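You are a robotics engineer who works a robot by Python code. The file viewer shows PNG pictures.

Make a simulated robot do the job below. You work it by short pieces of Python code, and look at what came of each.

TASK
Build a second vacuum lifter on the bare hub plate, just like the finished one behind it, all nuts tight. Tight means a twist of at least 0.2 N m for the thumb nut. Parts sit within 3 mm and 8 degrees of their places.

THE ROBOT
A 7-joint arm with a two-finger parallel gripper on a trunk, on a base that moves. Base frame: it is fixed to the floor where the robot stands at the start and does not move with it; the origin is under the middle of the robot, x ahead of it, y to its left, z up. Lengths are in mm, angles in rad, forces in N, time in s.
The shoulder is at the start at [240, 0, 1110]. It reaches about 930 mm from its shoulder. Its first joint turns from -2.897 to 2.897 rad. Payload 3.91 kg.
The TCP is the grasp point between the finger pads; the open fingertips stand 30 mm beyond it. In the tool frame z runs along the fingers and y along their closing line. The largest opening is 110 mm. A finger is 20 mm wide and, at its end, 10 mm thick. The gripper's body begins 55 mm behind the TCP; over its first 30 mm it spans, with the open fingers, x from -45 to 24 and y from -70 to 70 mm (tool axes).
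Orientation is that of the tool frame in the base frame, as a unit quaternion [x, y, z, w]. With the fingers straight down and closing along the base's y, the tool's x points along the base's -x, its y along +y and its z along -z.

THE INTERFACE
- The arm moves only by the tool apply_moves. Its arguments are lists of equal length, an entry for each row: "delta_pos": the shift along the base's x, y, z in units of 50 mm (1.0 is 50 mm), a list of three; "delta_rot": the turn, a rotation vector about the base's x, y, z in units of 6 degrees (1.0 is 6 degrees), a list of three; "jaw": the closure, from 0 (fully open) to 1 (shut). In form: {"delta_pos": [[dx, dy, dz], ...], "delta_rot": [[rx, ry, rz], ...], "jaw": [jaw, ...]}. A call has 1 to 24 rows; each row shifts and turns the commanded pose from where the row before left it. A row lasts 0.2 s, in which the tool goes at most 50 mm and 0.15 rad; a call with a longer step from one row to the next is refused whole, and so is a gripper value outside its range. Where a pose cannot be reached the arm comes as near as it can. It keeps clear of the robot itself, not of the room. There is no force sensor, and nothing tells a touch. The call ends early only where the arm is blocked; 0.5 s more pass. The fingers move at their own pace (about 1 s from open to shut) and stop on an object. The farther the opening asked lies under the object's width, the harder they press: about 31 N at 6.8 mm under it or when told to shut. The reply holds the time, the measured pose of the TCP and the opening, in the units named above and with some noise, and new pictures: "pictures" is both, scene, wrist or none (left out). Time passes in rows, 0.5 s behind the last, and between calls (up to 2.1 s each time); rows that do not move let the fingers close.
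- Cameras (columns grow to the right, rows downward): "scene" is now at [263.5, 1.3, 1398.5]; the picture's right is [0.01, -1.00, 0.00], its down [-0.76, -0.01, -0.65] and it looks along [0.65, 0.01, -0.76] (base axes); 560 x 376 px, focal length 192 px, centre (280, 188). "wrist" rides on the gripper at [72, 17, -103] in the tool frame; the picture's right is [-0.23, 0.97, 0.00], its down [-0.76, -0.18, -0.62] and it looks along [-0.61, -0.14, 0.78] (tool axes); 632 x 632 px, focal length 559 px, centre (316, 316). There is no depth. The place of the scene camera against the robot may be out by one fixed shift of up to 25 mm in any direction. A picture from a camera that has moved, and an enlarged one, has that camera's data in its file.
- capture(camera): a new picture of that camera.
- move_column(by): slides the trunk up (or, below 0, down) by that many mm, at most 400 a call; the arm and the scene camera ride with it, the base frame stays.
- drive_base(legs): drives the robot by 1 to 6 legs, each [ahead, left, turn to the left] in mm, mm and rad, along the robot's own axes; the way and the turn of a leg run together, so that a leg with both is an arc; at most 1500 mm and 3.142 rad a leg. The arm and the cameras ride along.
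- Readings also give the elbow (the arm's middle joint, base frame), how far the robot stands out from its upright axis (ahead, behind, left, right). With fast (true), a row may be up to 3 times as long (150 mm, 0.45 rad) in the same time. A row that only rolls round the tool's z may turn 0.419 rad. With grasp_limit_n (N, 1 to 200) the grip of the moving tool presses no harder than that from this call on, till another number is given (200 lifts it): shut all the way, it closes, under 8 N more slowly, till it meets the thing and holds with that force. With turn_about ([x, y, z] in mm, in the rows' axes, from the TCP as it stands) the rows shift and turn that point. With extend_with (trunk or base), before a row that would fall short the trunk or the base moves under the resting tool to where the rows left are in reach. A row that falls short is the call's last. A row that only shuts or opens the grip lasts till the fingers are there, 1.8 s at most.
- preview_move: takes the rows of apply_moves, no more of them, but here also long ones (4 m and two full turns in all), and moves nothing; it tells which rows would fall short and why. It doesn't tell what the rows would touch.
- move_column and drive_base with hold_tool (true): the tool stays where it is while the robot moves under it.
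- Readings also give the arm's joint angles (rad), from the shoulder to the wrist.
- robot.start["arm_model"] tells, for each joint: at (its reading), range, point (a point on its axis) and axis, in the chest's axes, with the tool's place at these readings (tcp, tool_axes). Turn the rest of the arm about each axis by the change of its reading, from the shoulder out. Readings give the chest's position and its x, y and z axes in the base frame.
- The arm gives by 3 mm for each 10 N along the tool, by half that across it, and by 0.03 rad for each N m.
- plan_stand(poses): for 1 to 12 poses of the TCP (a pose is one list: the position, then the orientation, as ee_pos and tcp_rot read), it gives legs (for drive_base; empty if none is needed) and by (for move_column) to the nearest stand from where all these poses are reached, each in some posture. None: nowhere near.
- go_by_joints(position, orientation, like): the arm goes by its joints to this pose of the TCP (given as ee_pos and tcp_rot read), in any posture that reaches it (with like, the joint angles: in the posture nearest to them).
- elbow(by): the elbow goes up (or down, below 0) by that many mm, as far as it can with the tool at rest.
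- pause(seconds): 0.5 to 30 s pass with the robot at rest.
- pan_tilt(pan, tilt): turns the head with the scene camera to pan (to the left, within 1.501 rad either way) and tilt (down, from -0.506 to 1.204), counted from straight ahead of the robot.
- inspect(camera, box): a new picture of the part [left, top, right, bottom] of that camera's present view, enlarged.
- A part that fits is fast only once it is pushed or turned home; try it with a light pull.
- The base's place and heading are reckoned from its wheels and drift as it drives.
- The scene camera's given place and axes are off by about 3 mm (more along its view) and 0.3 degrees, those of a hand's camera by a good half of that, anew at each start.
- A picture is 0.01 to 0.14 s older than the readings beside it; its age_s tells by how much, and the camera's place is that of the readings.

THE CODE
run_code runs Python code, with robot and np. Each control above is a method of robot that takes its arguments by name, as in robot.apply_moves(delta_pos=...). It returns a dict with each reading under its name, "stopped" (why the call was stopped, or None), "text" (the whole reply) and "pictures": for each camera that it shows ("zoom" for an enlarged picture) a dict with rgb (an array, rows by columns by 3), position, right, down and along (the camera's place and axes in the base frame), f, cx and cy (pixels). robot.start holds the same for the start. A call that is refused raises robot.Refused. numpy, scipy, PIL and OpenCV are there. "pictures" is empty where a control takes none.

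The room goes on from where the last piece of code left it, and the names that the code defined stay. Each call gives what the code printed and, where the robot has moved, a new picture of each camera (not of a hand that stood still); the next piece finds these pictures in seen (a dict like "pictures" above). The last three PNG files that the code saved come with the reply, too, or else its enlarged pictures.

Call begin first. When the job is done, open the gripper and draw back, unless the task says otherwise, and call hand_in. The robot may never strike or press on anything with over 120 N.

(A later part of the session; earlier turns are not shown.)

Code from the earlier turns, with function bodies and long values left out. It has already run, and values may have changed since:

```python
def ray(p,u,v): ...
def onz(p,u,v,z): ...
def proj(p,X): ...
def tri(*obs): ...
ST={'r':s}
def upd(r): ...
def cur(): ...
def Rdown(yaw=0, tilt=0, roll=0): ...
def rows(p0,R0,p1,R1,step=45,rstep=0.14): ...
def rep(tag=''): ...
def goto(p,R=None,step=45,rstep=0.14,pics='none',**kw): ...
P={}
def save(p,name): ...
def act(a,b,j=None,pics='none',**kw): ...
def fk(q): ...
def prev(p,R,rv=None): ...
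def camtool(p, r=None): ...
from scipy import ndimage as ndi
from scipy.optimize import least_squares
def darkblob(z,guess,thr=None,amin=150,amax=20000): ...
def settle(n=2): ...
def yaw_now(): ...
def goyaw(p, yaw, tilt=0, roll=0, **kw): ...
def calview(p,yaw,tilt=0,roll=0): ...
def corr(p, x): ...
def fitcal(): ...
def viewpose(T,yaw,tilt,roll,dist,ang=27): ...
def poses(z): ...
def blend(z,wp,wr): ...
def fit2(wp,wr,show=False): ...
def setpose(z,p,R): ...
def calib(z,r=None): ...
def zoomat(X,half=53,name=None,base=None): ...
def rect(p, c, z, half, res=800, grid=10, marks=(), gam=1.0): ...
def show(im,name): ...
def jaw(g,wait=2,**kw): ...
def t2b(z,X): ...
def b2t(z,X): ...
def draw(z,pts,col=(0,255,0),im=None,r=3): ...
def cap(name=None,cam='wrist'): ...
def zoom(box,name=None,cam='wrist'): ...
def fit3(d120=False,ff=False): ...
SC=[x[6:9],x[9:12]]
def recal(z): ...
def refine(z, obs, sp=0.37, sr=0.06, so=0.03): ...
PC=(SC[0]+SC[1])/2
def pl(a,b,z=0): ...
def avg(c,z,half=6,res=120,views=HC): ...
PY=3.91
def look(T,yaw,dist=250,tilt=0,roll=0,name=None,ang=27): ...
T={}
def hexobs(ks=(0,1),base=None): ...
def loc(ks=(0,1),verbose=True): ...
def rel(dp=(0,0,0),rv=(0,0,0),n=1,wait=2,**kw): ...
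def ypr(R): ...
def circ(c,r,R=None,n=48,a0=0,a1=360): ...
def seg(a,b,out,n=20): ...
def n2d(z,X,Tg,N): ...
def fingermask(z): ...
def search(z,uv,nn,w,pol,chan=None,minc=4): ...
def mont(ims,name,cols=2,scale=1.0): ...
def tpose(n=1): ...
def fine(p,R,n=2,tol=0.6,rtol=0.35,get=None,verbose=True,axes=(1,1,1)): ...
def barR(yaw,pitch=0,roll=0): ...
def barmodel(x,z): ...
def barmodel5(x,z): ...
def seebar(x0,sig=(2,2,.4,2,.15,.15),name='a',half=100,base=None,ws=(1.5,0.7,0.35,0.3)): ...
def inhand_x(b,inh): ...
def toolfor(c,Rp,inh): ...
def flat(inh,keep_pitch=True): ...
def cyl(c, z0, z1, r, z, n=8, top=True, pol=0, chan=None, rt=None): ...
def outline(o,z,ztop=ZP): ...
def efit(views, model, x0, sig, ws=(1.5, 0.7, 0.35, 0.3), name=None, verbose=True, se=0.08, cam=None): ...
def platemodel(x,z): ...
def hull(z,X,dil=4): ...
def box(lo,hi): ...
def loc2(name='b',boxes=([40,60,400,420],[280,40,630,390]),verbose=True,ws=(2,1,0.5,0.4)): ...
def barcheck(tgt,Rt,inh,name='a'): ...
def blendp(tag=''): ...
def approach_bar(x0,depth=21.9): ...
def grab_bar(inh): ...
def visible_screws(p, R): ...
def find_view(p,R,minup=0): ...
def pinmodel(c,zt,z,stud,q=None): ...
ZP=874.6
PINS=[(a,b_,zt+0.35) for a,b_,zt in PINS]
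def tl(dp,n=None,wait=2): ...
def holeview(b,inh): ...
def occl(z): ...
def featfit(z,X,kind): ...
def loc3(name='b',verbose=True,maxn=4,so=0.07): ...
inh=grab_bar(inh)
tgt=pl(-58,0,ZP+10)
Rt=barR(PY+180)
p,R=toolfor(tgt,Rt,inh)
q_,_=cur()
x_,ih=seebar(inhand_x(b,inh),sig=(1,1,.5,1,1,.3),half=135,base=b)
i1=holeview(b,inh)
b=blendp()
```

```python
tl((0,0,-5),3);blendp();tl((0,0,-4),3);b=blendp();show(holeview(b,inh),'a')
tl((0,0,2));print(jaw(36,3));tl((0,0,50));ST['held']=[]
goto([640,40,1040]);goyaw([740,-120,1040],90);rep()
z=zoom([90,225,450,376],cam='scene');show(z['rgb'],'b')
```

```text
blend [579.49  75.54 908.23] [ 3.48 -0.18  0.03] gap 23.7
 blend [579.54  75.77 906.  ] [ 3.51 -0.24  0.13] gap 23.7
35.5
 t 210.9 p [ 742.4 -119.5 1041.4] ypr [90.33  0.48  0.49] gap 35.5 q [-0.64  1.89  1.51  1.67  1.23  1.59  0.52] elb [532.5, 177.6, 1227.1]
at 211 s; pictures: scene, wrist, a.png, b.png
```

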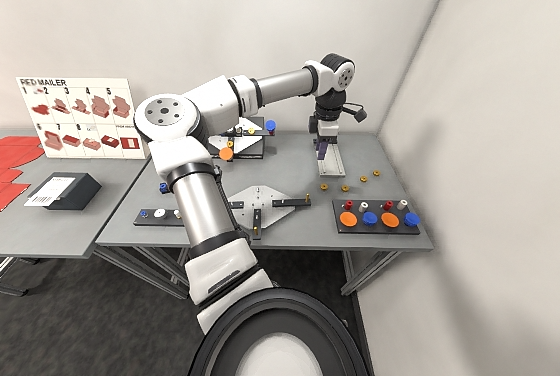

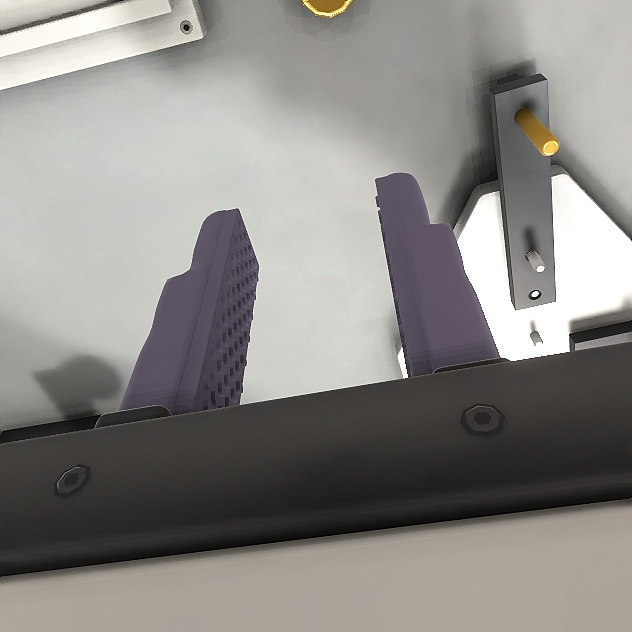

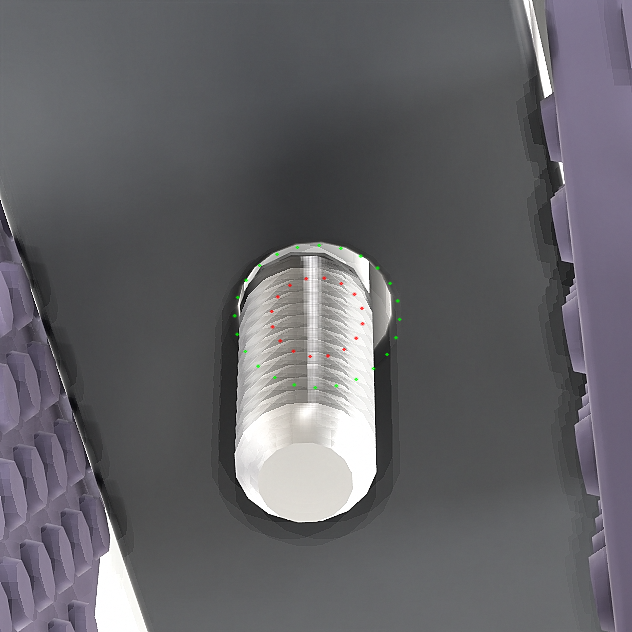

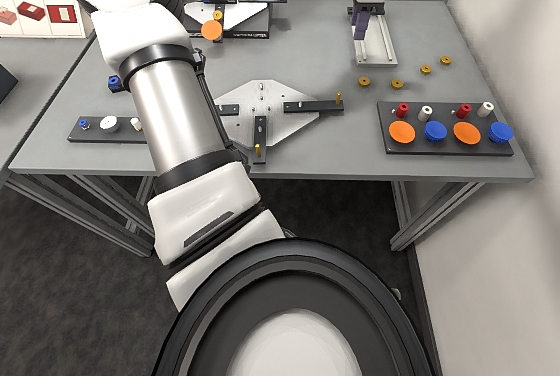

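```python
r=upd(robot.drive_base(legs=[[80,0,0]]));print(r['text'])
settle();rep()
goto([930,-176,1010],Rdown(90));settle();rep()
b=cap();x_,_=seebar([984.6,-176.4,892,270,0,0],sig=(5,5,.4,2,.15,.15),half=90,base=b,ws=(4,2,1,0.5,0.35))
```

```text
clock: 212.2
ee_pos: [822.0, -120.4, 1040.7]
tcp_rot: [0.707, -0.707, -0.001, 0.004]
finger_gap: 35.5
joint angles: [-0.642, 1.895, 1.515, 1.676, 1.236, 1.588, 0.524]
elbow: [611.6, 176.4, 1225.9]
trunk travel left (down, up): [-626.0, 57.0]
robot x, y, heading: [77.5, 2.5, 0.0]
stands out: [799.0, 340.0, 340.0, 340.0]
chest position: [219.3, -1.0, 1110.3]
chest axes: [[1.0, 0.0003, -0.0005], [-0.0003, 1.0, 0.0], [0.0005, 0.0, 1.0]]
head pan, tilt: [0.014, 0.867]
 t 212.7 p [ 821.9 -120.4 1041.2] ypr [90.16  0.24  0.41] gap 35.5 q [-0.64  1.9   1.51  1.68  1.24  1.59  0.52] elb [611.6, 176.4, 1225.9]
 t 214.3 p [ 929.  -175.2 1008.3] ypr [90.    0.16 -0.16] gap 35.5 q [-0.31  1.81  1.64  1.16  1.33  1.6   0.73] elb [663.6, 73.1, 1193.2]
fit [ 984.79 -176.01  890.55  270.05    0.19   -0.39] n 152 inl 91 med 0.062
in tool [  0.83 -55.65 117.6 ] [ 0.11  0.36 -0.56]
at 214 s; pictures: scene, wrist, a.png
```

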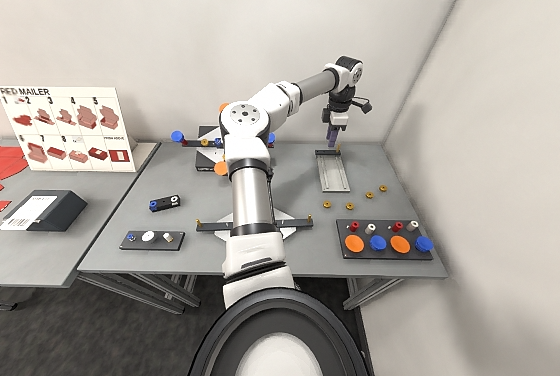

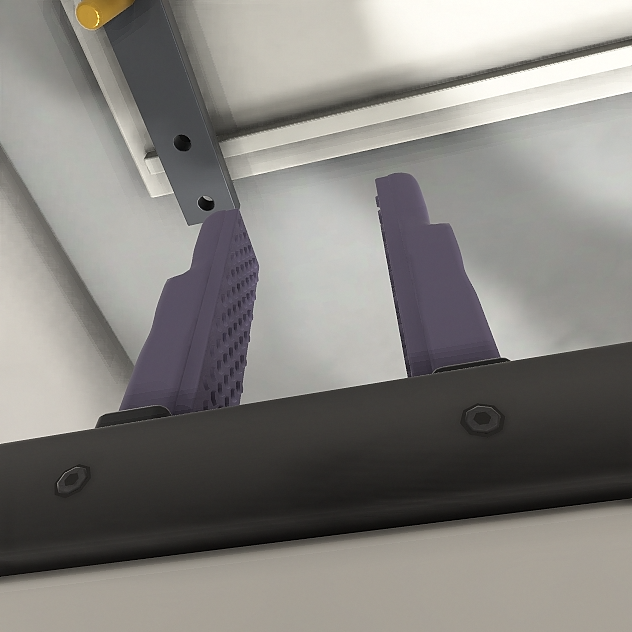

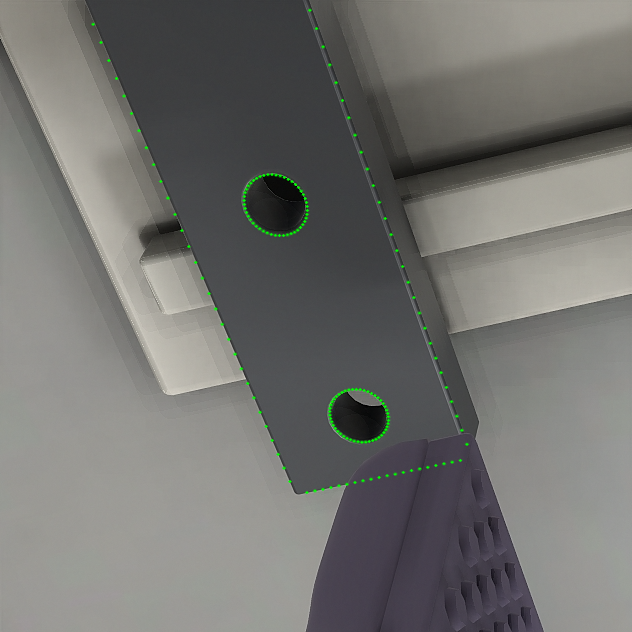

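```python
print(onz(b,0,152,863.5),onz(b,132,368,863.5),onz(b,0,133,863.5))
z=zoom([0,100,280,380]);show(z['rgb'],'a')
z=zoom([300,50,420,190],cam='scene');show(z['rgb'],'b')
```

```text
[1078.41 -182.65  863.5 ] [1078.67  -38.87  863.5 ] [1073.22 -190.7   863.5 ]
at 214 s; pictures: a.png, b.png
```

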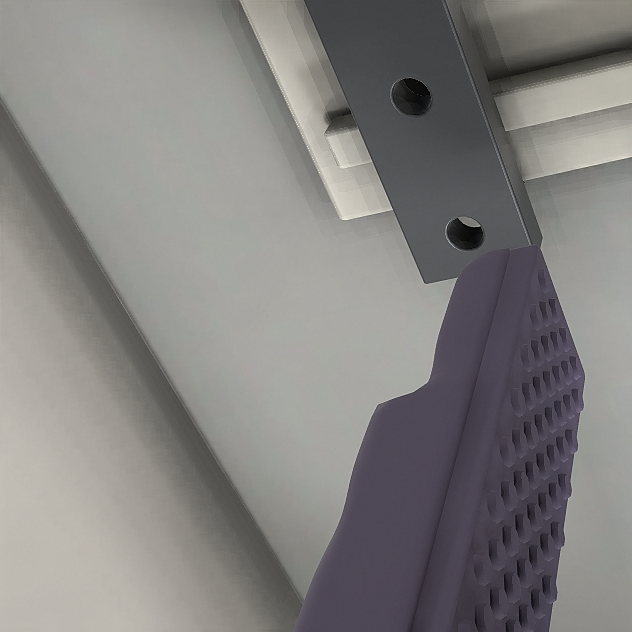

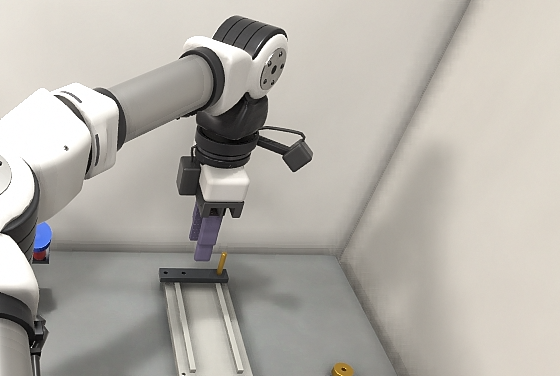

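```python
inh=approach_bar([984.6,-176.4,892,270,0,0]);rep()
```

```text
fit [ 984.89 -176.71  891.3   270.02   -0.07   -0.06] n 162 inl 138 med 0.031
in tool [ 0.37 -0.37 64.54] [-0.06  0.1   0.36]
fit [ 983.93 -176.16  891.64  269.98   -0.04   -0.1 ] n 172 inl 143 med 0.032
in tool [-0.65 -1.87 37.  ] [-0.05  0.17 -0.16]
fit [ 983.93 -176.21  891.72  269.98   -0.08   -0.14] n 172 inl 146 med 0.028
in tool [-0.61 -1.87 36.92] [-0.05  0.13 -0.2 ]
fit [ 984.69 -176.87  891.69  270.01    0.03   -0.16] n 168 inl 144 med 0.033
in tool [-1.15  0.56 22.08] [-0.07  0.22 -0.25]
fit [ 984.57 -176.55  891.87  269.97    0.02   -0.15] n 168 inl 140 med 0.034
in tool [-0.31  0.52 22.01] [-0.06  0.22 -0.25]
fine: left [-0.45  0.24 -0.11] [ 0.18  0.2  -0.02] after 2
 t 219.6 p [ 985.8 -175.9  913.6] ypr [90.08  0.24 -0.08] gap 35.5 q [-0.15  1.65  1.72  0.82  1.41  1.51  0.91] elb [680.3, 18.1, 1132.8]
at 220 s; pictures: scene, wrist, a.png
```

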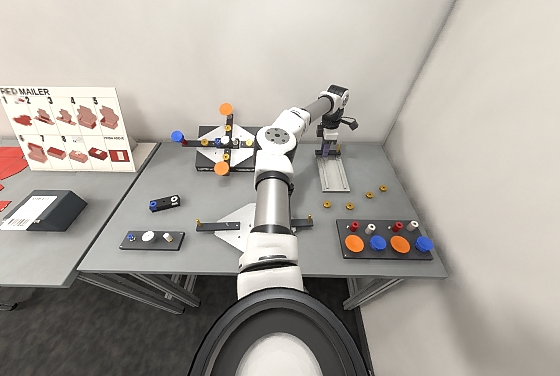

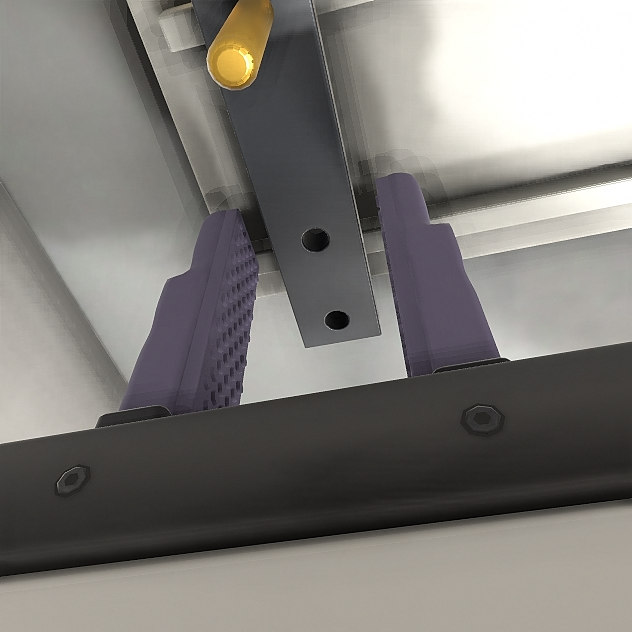

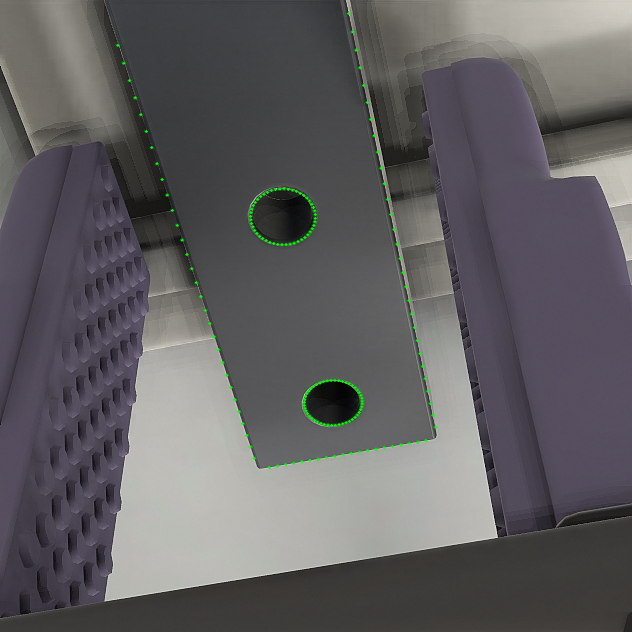

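```python
inh=grab_bar(inh)
ST['held']=[inh[0]+inh[1].apply(box([-37,-12,-10],[68,12,0])),inh[0]+inh[1].apply(box([51,-4,0],[59,4,39]))]
goto([830,-140,1020],step=35)
r=upd(robot.drive_base(legs=[[-80,0,0]]));settle();print(ST['r']['text'])
tgt=pl(58,0,ZP+10);Rt=barR(PY)
p,R=toolfor(tgt,Rt,inh);print(p,ypr(R))
goyaw([690,50,1010],ypr(R)[0]%360,step=35)
goto(p+[0,0,60],R,step=30);settle()
b=loc3();
goto(p+[0,0,45],R,step=30);settle();b=loc3()
```

```text
gap 23.4
fit [ 983.73 -175.7   952.09  -90.23    0.25   -0.4 ] n 136 inl 102 med 0.043
in tool [-0.31  0.11 22.23] [-0.27  0.43 -0.51]
clock: 226.4
ee_pos: [751.6, -140.5, 1019.4]
tcp_rot: [0.708, -0.707, 0.002, 0.001]
finger_gap: 23.4
joint angles: [-0.578, 1.866, 1.555, 1.641, 1.276, 1.562, 0.504]
elbow: [545.1, 157.7, 1217.8]
joints allow a turn about the tool's z of: [2.443, -3.491]
trunk travel left (down, up): [-626.0, 57.0]
robot x, y, heading: [-0.3, 1.6, -0.002]
stands out: [808.0, 340.0, 340.0, 340.0]
chest position: [139.2, -0.1, 1111.8]
chest axes: [[1.0, 0.0013, -0.0001], [-0.0013, 1.0, 0.0], [0.0001, 0.0, 1.0]]
head pan, tilt: [0.014, 0.867]
[695.7   83.27 906.83] [-175.82    0.43    0.  ]
loc3 ['screw', 's9'] [0.05, 0.03] [695.76  83.84 967.95] [-175.97    0.3    -0.08] corr [-0.49  0.72 -0.12]
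loc3 ['screw', 's9'] [0.04, 0.02] [695.54  83.8  951.9 ] [-175.96    0.29   -0.04] corr [-0.32  0.43  0.12]
at 232 s; pictures: scene, wrist, a.png, b.png
```

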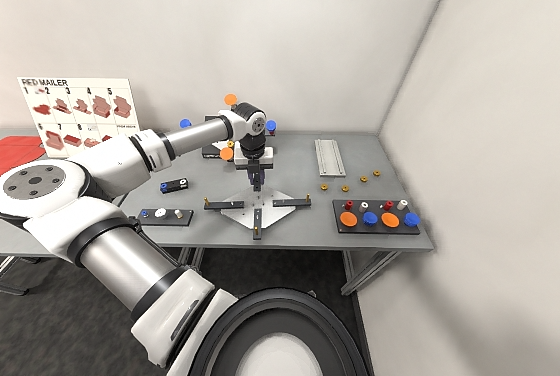

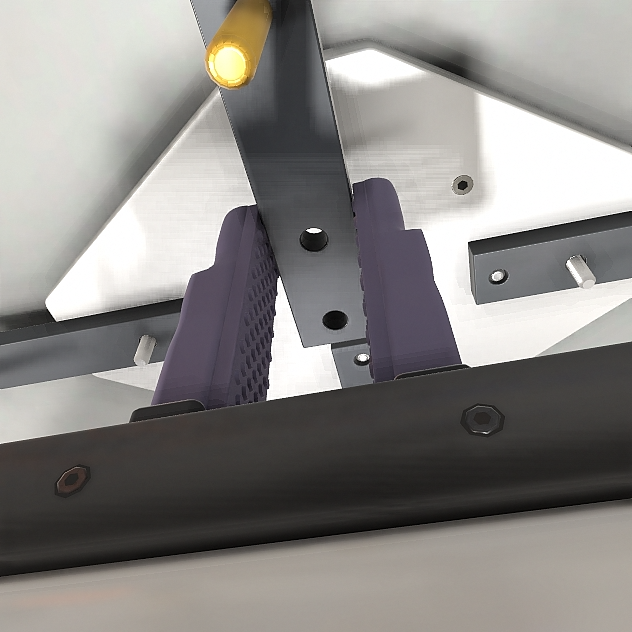

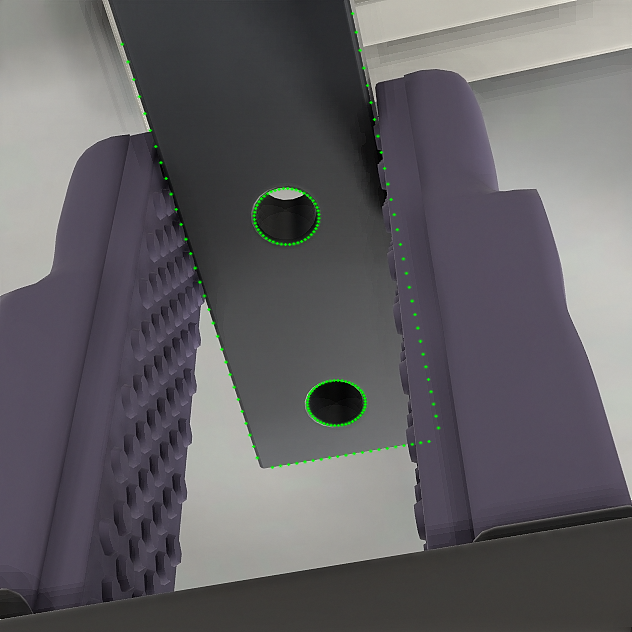

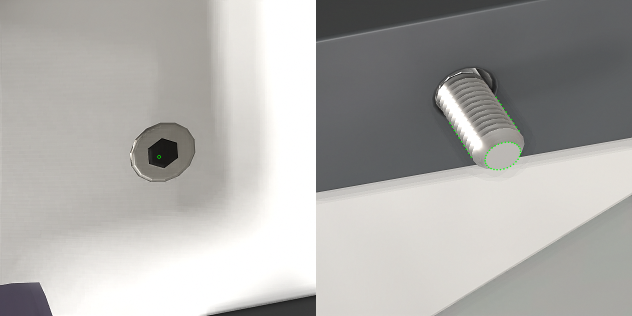

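```python
tl((0,0,-18));b=loc3();print(t2b(b,inh[0])-tgt)
e=(t2b(b,inh[0])-tgt)[:2]
if abs(e).max()>0.55:
    tl((-round(e[0]),-round(e[1]),0));b=loc3();print(t2b(b,inh[0])-tgt)
tl((0,0,-7),3);blendp();tl((0,0,-7),3);b=blendp();i1=holeview(b,inh)
tl((0,0,-4),3);blendp();tl((0,0,-3),3);b=blendp();mont([i1,holeview(b,inh)],'a')
```

```text
loc3 ['screw', 's9'] [0.08, 0.06] [696.51  84.24 933.51] [-176.      0.7    -0.02] corr [-0.68  0.55 -0.19]
[ 0.91  0.99 26.68]
loc3 ['screw', 's8', 's9'] [0.04, 0.01, 0.03] [695.4   83.25 933.21] [-175.93    0.72   -0.06] corr [-0.07 -0.07 -0.41]
[-0.19  0.01 26.38]
 blend [695.18  82.97 926.87] [-176.      0.65   -0.02] gap 23.4
 blend [695.13  83.31 920.53] [-176.04    0.71   -0.07] gap 23.4
 blend [695.02  83.64 916.6 ] [-175.97    0.64   -0.03] gap 23.4
 blend [695.59  84.21 915.08] [-176.03    0.73   -0.06] gap 23.4
at 238 s; pictures: scene, wrist, b.png, a.png
```

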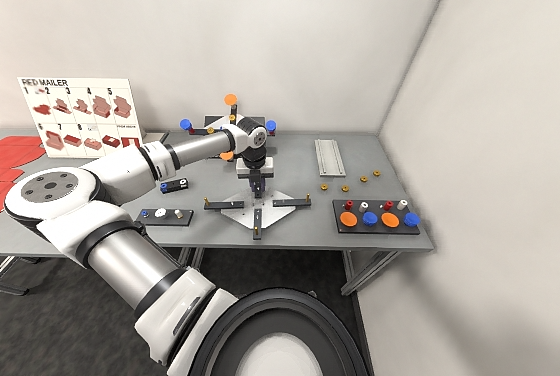

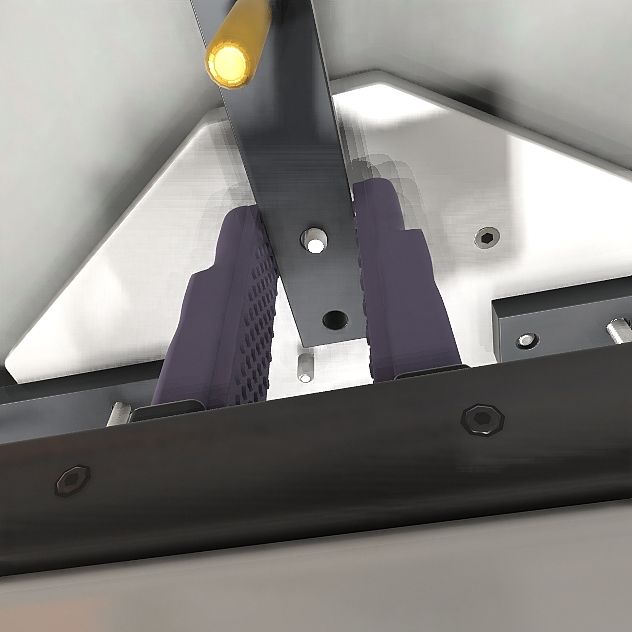

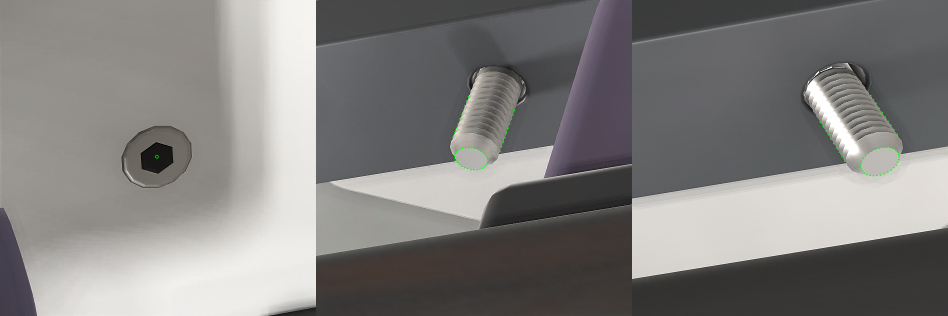

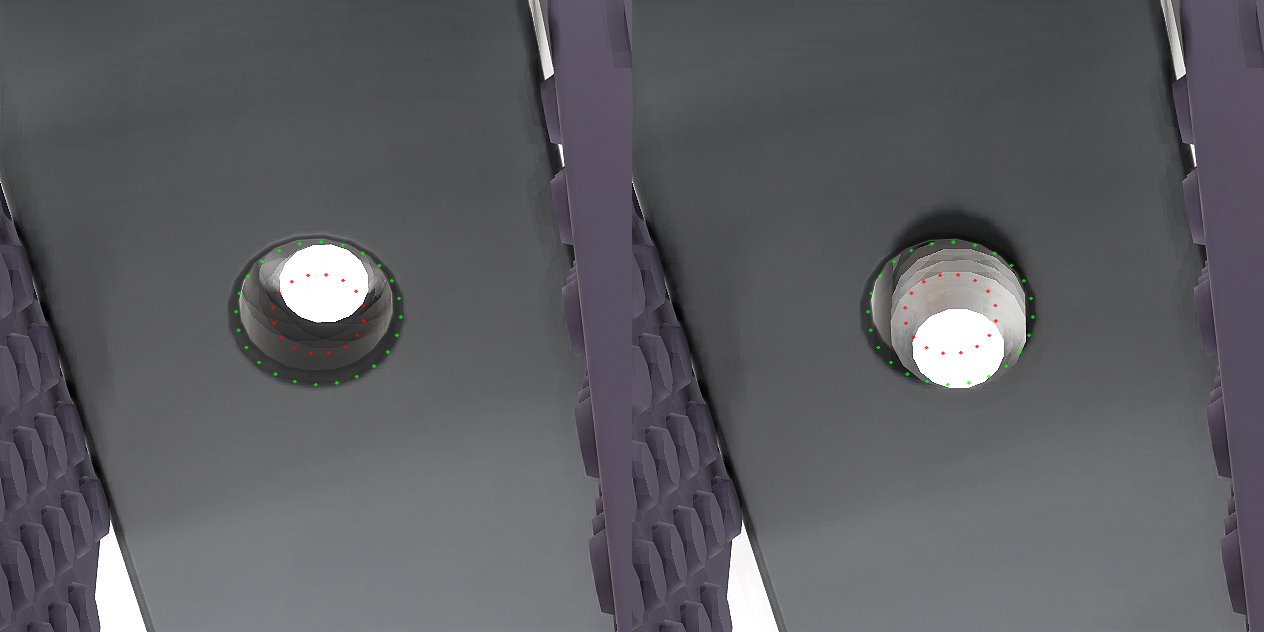

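```python
def wiggle(zc,offs,drop=1.0,get=None):
    co=np.zeros(2)
    for off in offs:
        d=np.array(off)-co;co=np.array(off,float)
        tl((d[0],d[1],0));b=get() if get else cap();print(off,b['tp'],ypr(b['tR']))
        if b['tp'][2]<zc-drop: return co
    return None
b=loc3();zc=b['tp'][2]
off=wiggle(zc,[(1,0),(1,-1),(2,-1),(3,-1),(2,1),(2,-3),(0,-2),(-2,0),(0,2),(0,0)],get=lambda:loc3(verbose=False))
b=cap();show(holeview(b,inh),'a')
```

```text
loc3 ['screw'] [0.03] [695.1  83.8 915.5] [-176.04    0.71   -0.04] corr [-0.5  -0.41  0.42]
(1, 0) [695.43  83.76 915.14] [-176.      0.66   -0.02]
(1, -1) [695.46  82.77 913.84] [-176.02    0.65   -0.07]
at 239 s; pictures: scene, wrist, b.png, a.png
```

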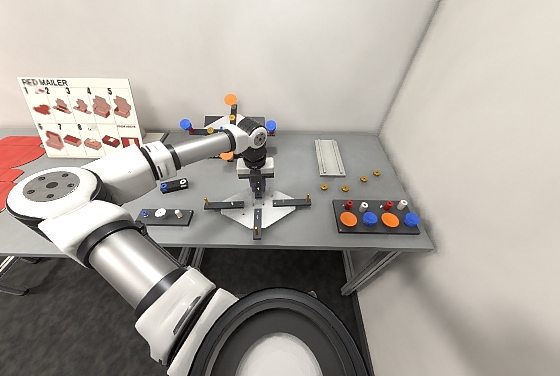

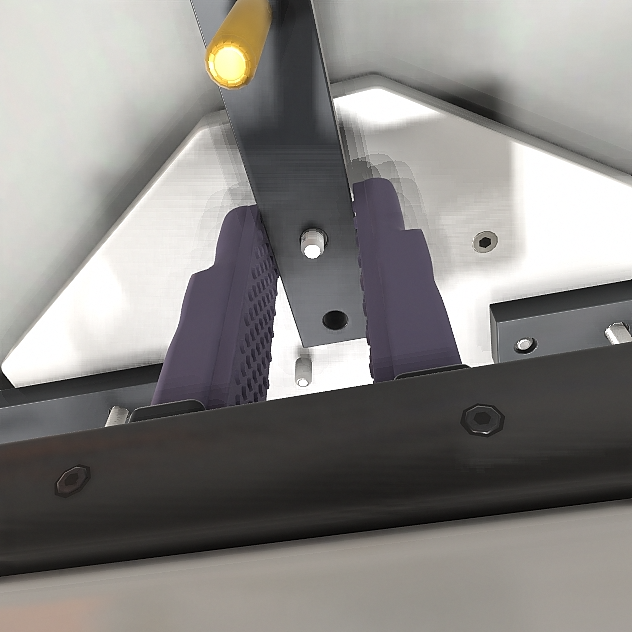

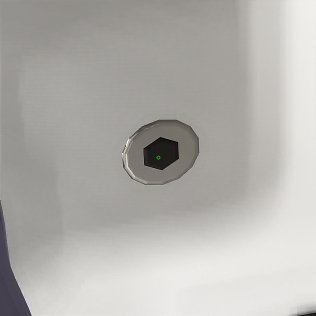

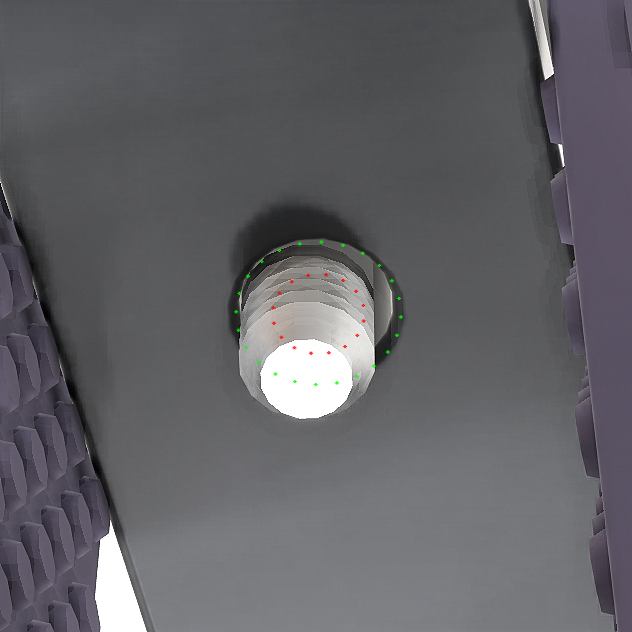

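```python
tl((0,0,-3),3);blendp();tl((0,0,-4),3);blendp();tl((0,0,-3),3);b=blendp();show(holeview(b,inh),'a')
tl((0,0,2));print(jaw(36,3));tl((0,0,50));ST['held']=[]
goto([690,80,1020]);jaw(110,0)
b=look([PC[0],PC[1],885],90,300,name='ov1')
```

```text
blend [696.37  82.28 910.56] [-175.99    0.71   -0.05] gap 23.4
 blend [695.9   82.66 906.72] [-176.03    0.71   -0.05] gap 23.4
 blend [695.8   82.79 906.02] [-176.02    0.5    -0.18] gap 23.4
35.7
 t 251.8 p [ 618.9   16.  1048. ] ypr [90.    0.08 -0.08] gap 109.6 q [-1.15  1.77  1.27  2.15  1.24  1.71  0.52] elb [414.7, 306.1, 1193.1]
at 252 s; pictures: scene, wrist, a.png
```

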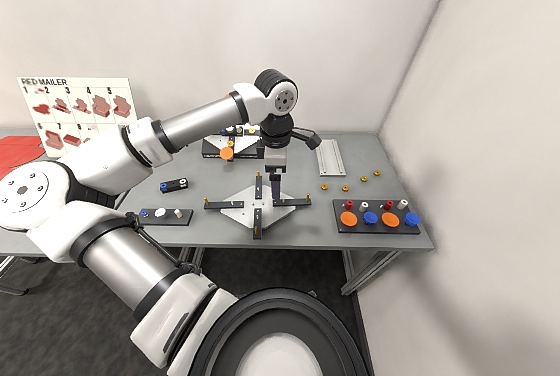

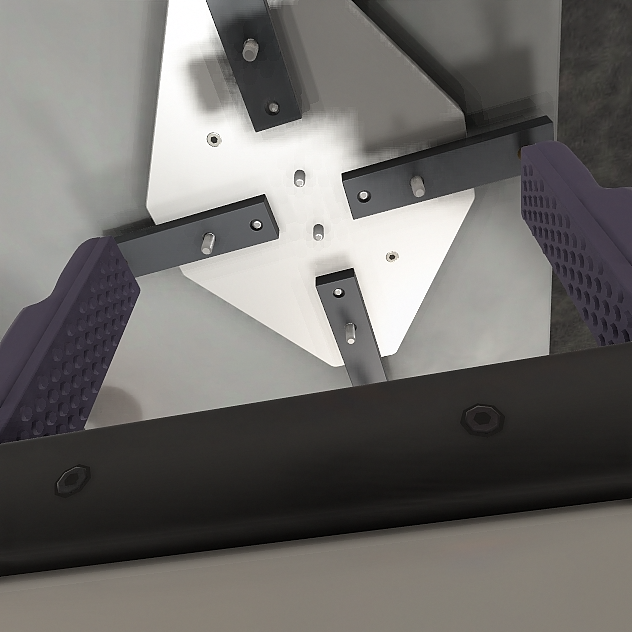

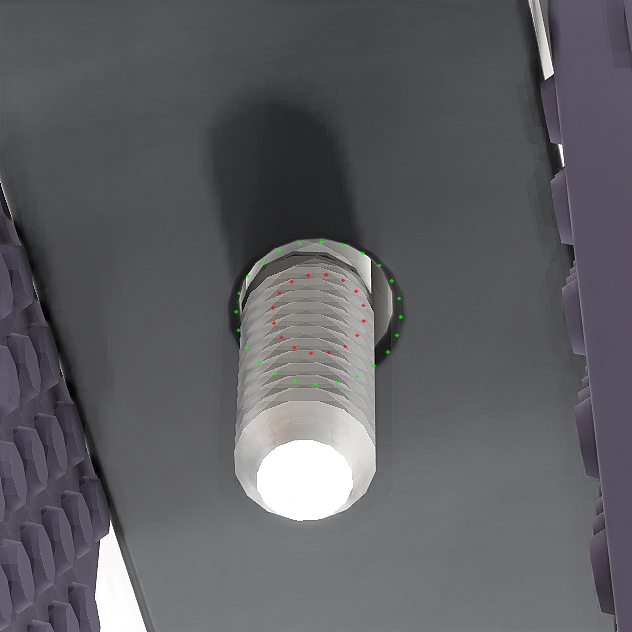

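```python
goyaw([720,-150,1000],90)
b=look(T['N1'],90,185,name='na');za=zoomat(T['N1']-[0,0,3],60,base=b)
b=look(T['N1'],170,185,name='nb');zb=zoomat(T['N1']-[0,0,3],60,base=b)
mont([za,zb],'a')
```

```text
t 254.9 p [ 721.8 -167.2  934.7] ypr [90.   -0.08 -0.41] gap 109.6 q [-0.55  1.7   1.6   1.77  1.46  1.52  0.36] elb [564.6, 159.6, 1153.6]
 t 257.9 p [ 738.7 -162.9  933.9] ypr [169.9    0.37   0.31] gap 109.6 q [-0.54  1.73  1.64  1.71  1.43  1.47 -0.98] elb [560.9, 152.4, 1166.7]
at 258 s; pictures: scene, wrist, a.png
```

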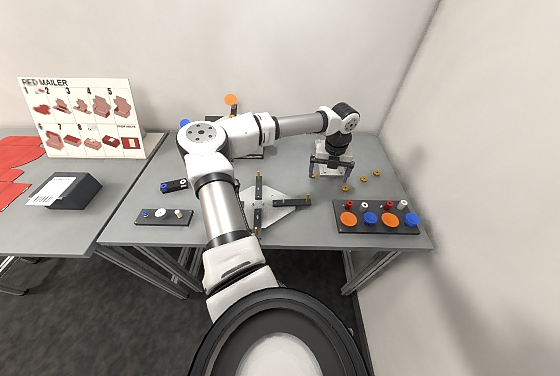

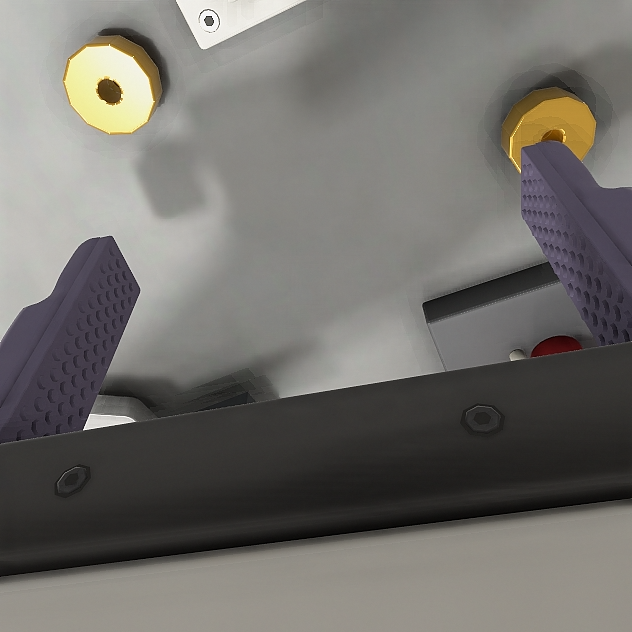

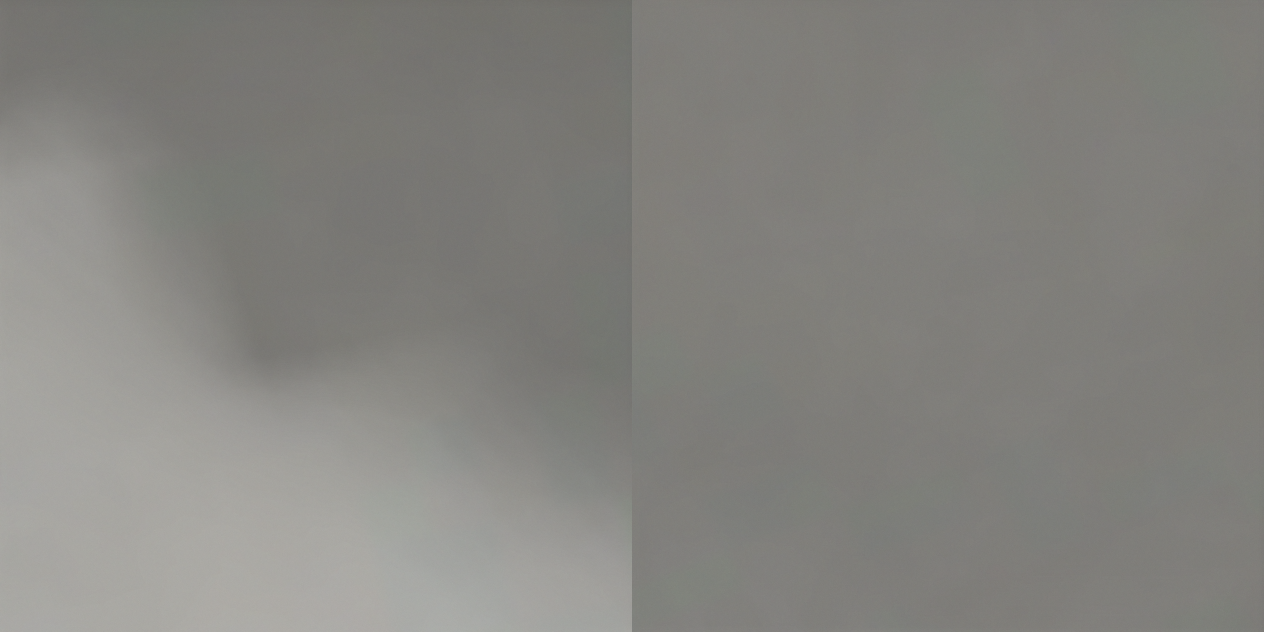

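```python
print(T['N1'],b['tp'],b['position'],proj(b,T['N1']),proj(b,T['rackscrew']),proj(b,T['N2']))
print(onz(b,110,90,873.6),onz(b,553,138,873.6),onz(b,208,20,875.6))
show(P['na']['rgb'],'a')
z=zoom([295,130,405,215],cam='scene');show(z['rgb'],'b')
```

```text
[ 727.3  -156.62  873.67] [ 738.62 -163.24  934.2 ] [ 809.37 -193.94 1040.84] [308.72 214.71] [204.09  21.36] [547.39 140.08]
[ 787.   -120.19  873.6 ] [ 721.51 -235.7   873.6 ] [ 791.81 -155.85  875.6 ]
at 258 s; pictures: a.png, b.png
```

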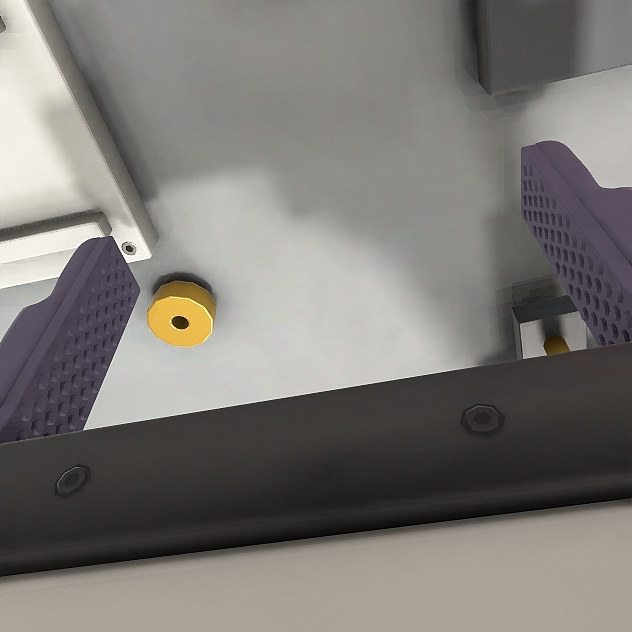

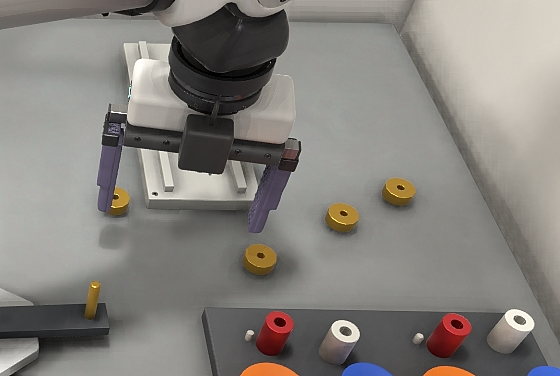

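```python
T['N1']=np.array([787,-120.2,873.6])
b=look(T['N1'],170,195,name='na');za=zoomat(T['N1']-[0,0,3],60,base=b)
b=look(T['N1'],90,195,name='nb');zb=zoomat(T['N1']-[0,0,3],60,base=b)
mont([za,zb],'a')
```

```text
t 259.4 p [ 802.4 -129.8  942.9] ypr [169.9   -0.12  -0.1 ] gap 109.6 q [-0.51  1.72  1.65  1.48  1.41  1.51 -0.78] elb [564.7, 144.8, 1165.8]
 t 262.7 p [ 781.4 -135.1  943.1] ypr [90.16 -0.08 -0.08] gap 109.6 q [-0.54  1.69  1.6   1.57  1.45  1.54  0.54] elb [564.1, 154.0, 1154.7]
at 263 s; pictures: scene, wrist, a.png
```

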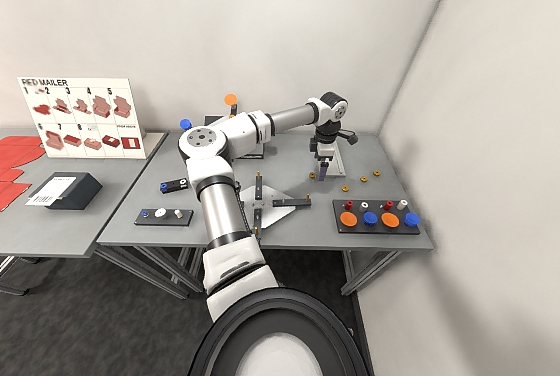

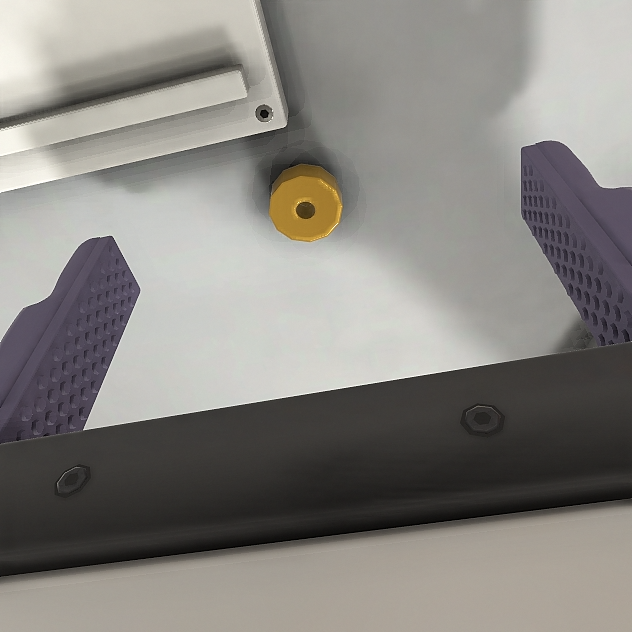

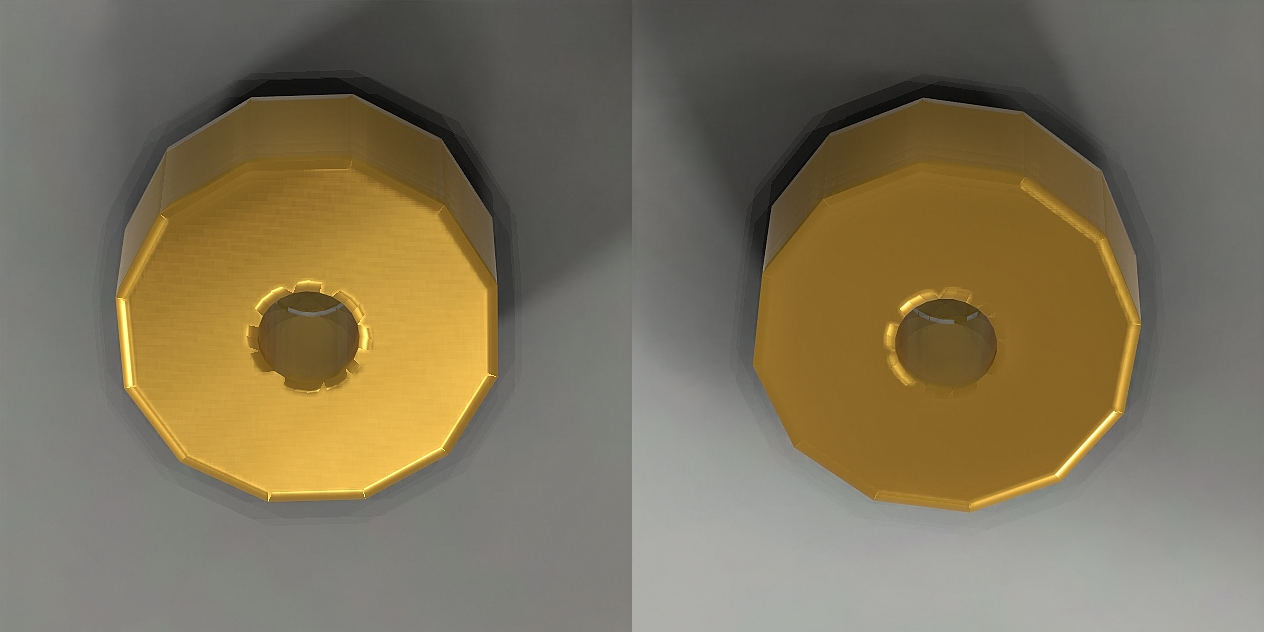

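```python
YB=[1,0,-1]
def nutmodel(x,z,a=None,h=None):
    c=np.array(x[:3]);phi=x[3];a=x[4] if a is None else a;h=x[5] if h is None else h;out=[]
    s_=a*np.tan(np.radians(15))*0.8
    v=z['position']-c
    for k in range(12):
        t=np.radians(phi+30*k);n=np.array([np.cos(t),np.sin(t),0]);d=np.array([-n[1],n[0],0])
        t0=np.radians(z['phi0']+30*k);f=(v@np.array([np.cos(t0),np.sin(t0),0])-11.5)/np.linalg.norm(v)
        if abs(f)<0.03: out.append(None);continue
        m=c+n*(a-0.12)+[0,0,-0.35 if f<0 else -h+0.35]
        out.append((seg(m-s_*d,m+s_*d,n,8),-1,YB))
    return out
def nutphi(z,c,a=11.7):
    # first guess of the flats' direction from the far outline
    t=np.radians(np.arange(0,360,1.5));X,Tg,N=circ(np.array(c),a+0.2,None,len(t))
    uv,nn=n2d(z,X,Tg,N);sc=z['f']/((c-z['position'])@z['along'])
    m,ok=search(z,uv,nn,int(2.5*sc),-1,YB,minc=8)
    v=z['position']-c;ok&=(N@v)<5
    Q=np.array([onz(z,*u,c[2]) for u in m[ok]])[:,:2]
    def res(x):
        d=Q-x[:2];r=np.linalg.norm(d,axis=1);th=(np.degrees(np.arctan2(d[:,1],d[:,0]))-x[2]+15)%30-15
        return r*np.cos(np.radians(th))-a
    o=min((least_squares(res,[c[0],c[1],p_],loss='soft_l1',f_scale=0.1) for p_ in (0,7.5,15,22.5)),key=lambda o:o.cost)
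    return o.x
for z in (za,zb):
    g=nutphi(z,T['N1']);print(g);z['phi0']=g[2]
zb['phi0']=za['phi0']
xn=efit([za,zb],nutmodel,[g[0],g[1],873.6,za['phi0'],11.7,11],[2,2,1,5,1,3],name='a')
```

```text
[ 786.01 -119.45    9.57]
[ 787.65 -118.81    7.73]
fit [ 787.24 -120.05  874.37    8.69   12.73   10.09] n 176 inl 167 med 0.038
at 263 s; pictures: a.png
```

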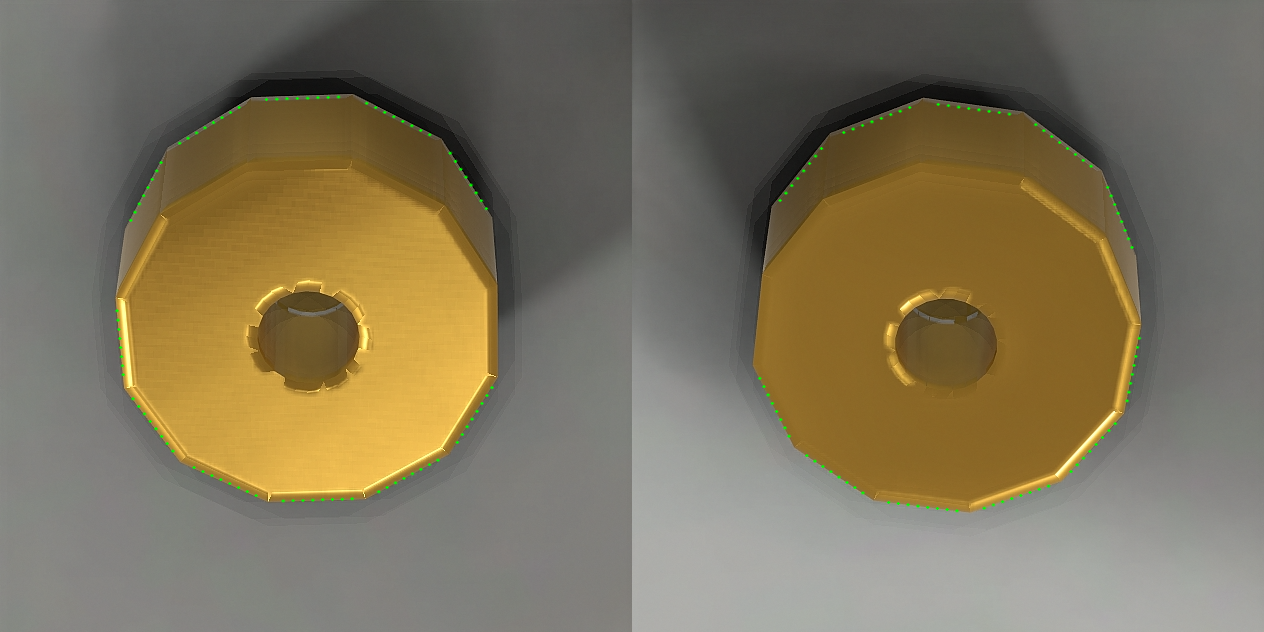

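```python
NA,NH=12.72,10.1
def seenut(x0,sig=(2,2,.3,5),base=None,name='a',findphi=False,half=None,verbose=True,ws=(1.5,0.7,0.35,0.3)):
    b=base or cap();x0=np.array(x0,float)
    dep=(x0[:3]-b['position'])@b['along']
    z=zoomat(x0[:3]-[0,0,3],half or max(53,int(559*21/dep)),base=b);setpose(z,b['tp'],b['tR'])
    fingermask(z);z['fm']=z['fm']|occl(z)
    if findphi:
        g=nutphi(z,x0[:3],NA-0.1);x0[:2]=g[:2];x0[3]=g[2]
    z['phi0']=x0[3]
    x=efit([z],lambda x,z:nutmodel(x,z,NA,NH),x0,sig,name=name,verbose=False,ws=ws)
    ih=(b2t(b,x[:3]),(x[3]-ypr(b['tR'])[0]+15)%30-15)
    if verbose: print('nut',x,'inl %d/%d'%(ST['inl'],ST['npts']),'in tool',ih[0],'%.1f'%ih[1])
    return x,ih
def approach_nut(c,yaw0,zt=874.3):
    p,_=cur();goto([p[0],p[1],max(p[2],950)])
    goyaw([c[0],c[1],max(p[2],950)],yaw0);jaw(40,0);goto([c[0],c[1],940]);settle(3)
    x1,_=seenut([c[0],c[1],zt,0],findphi=True)
    yaw=yaw0+(x1[3]-yaw0+15)%30-15
    goyaw([x1[0],x1[1],912],yaw,step=20);settle()
    x2,_=seenut(x1)
    def get():
        b=cap();xx,ih=seenut(np.r_[x2[:2],zt,x2[3]],base=b);ST['ih']=ih
        return setpose(b,np.r_[x2[:2],zt]-b['tR'].apply(ih[0]),b['tR'])
    fine([x2[0],x2[1],zt+21.6],Rdown(yaw),n=3,get=get)
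    return ST['ih']
inh=approach_nut(xn,98);rep()
```

```text
nut [ 786.7  -120.66  874.35    8.64] inl 96/96 in tool [-1.25 -0.44 66.62] 0.8
nut [ 786.99 -119.69  873.64    8.56] inl 93/96 in tool [-1.07  0.63 37.85] -0.1
nut [ 786.99 -119.68  873.62    8.57] inl 92/96 in tool [-1.08  0.63 37.87] -0.1
nut [ 786.54 -120.09  873.79    8.5 ] inl 93/96 in tool [ 0.76 -0.6  21.41] -0.1
nut [ 786.77 -119.56  874.01    8.54] inl 92/95 in tool [-0.62  0.78 21.53] -0.1
nut [ 786.39 -119.62  873.75    8.55] inl 93/95 in tool [-0.35 -0.23 21.49] -0.1
fine: left [0.15 0.26 0.1 ] [ 0.32 -0.07 -0.02] after 3
 t 269.9 p [ 786.4 -119.6  895.8] ypr [98.6   0.32  0.02] gap 40.3 q [-0.56  1.61  1.65  1.56  1.53  1.49  0.42] elb [560.2, 161.2, 1126.0]
at 270 s; pictures: scene, wrist, a.png
```

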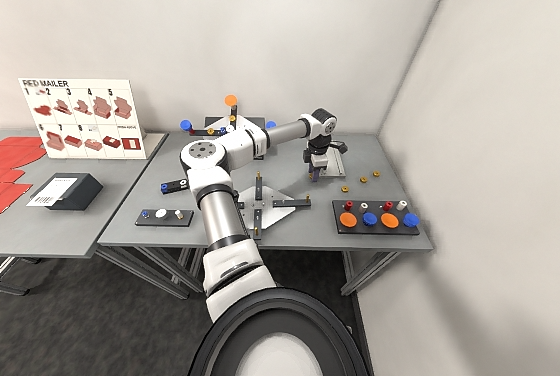

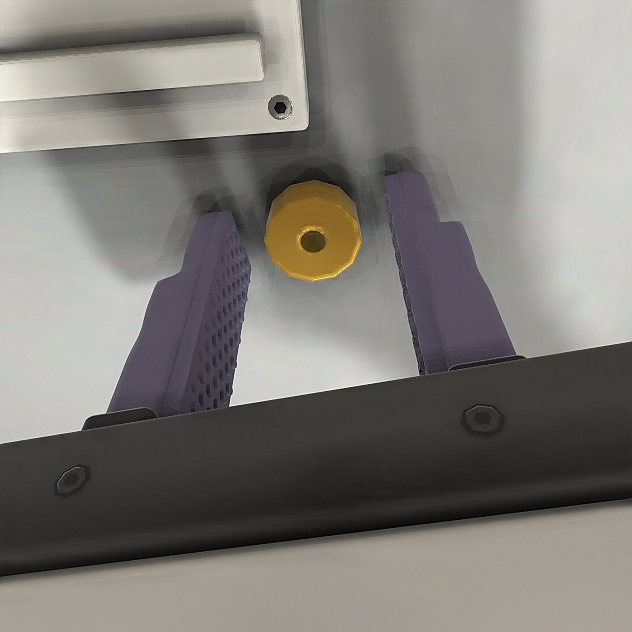

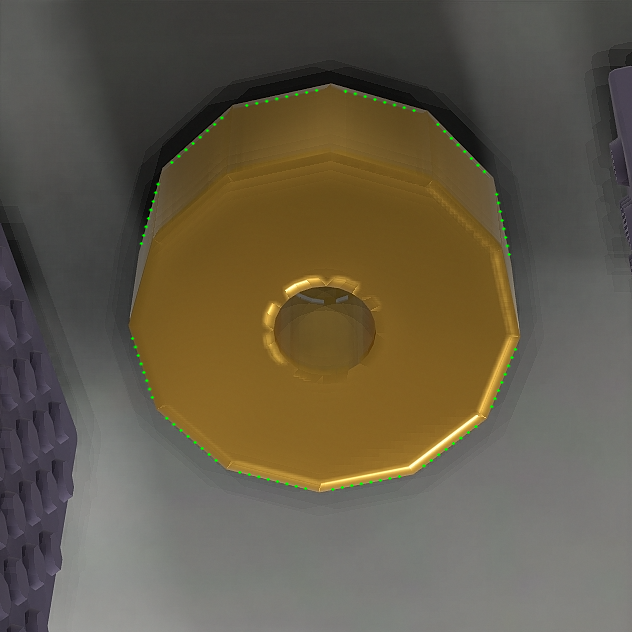

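```python
ZN=873.85
def grab_nut(inh):
    print('gap',jaw(0,3));tl((0,0,8),2);tl((0,0,60))
    b=cap();x_,ih=seenut(np.r_[t2b(b,inh[0]),ypr(b['tR'])[0]],sig=(1,1,.3,2),base=b)
    ST['held']=[circ(ih[0],13.5,None,12)[0].tolist()+circ(ih[0]+[0,0,10],13.5,None,12)[0].tolist()]
    return ih
inh=grab_nut(inh)
def hover(tgt,off,yaw,dz,get=loc3,zsafe=975,n=3):
    # brings the tool point off to tgt+dz
    R=Rdown(yaw);p=np.array(tgt)-R.apply(off)
    q_,_=cur();goto([q_[0],q_[1],max(q_[2],zsafe)])
    goyaw([p[0],p[1],max(q_[2],zsafe)],yaw,step=40)
    goto(p+[0,0,dz+15],R,step=25);settle()
    b=fine(p+[0,0,dz],R,n=n,get=get,tol=0.55)
    print('point err',t2b(b,off)-tgt);return b
STUD={k:pl(*PINS[i]) for k,i in dict(far=6,near=7,left=8,right=9).items()}
b=hover(STUD['right'],inh[0]+[0,0,NH],280,4);rep()
```

```text
gap 23.3
nut [ 785.04 -120.4   942.16  104.81] inl 64/64 in tool [-0.5   0.1  21.47] 6.1
loc3 ['screw'] [0.0] [642.92  -5.75 950.01] [-80.15   0.02   0.17] corr [-0.02  0.07 -0.02]
loc3 ['screw'] [0.01] [642.97  -4.66 932.71] [-80.13   0.04   0.21] corr [ 0.04  0.41 -0.09]
fine: left [ 0.35 -0.47  0.51] [-0.08  0.2   0.13] after 1
point err [-0.23  0.52  3.49]
 t 282.2 p [642.9  -4.9 932.3] ypr [-80.1    0.06   0.25] gap 23.3 q [-1.06  1.88  1.66  2.15  1.36  1.33 -2.79] elb [437.2, 278.9, 1216.0]
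at 282 s; pictures: scene, wrist, a.png, b.png
```

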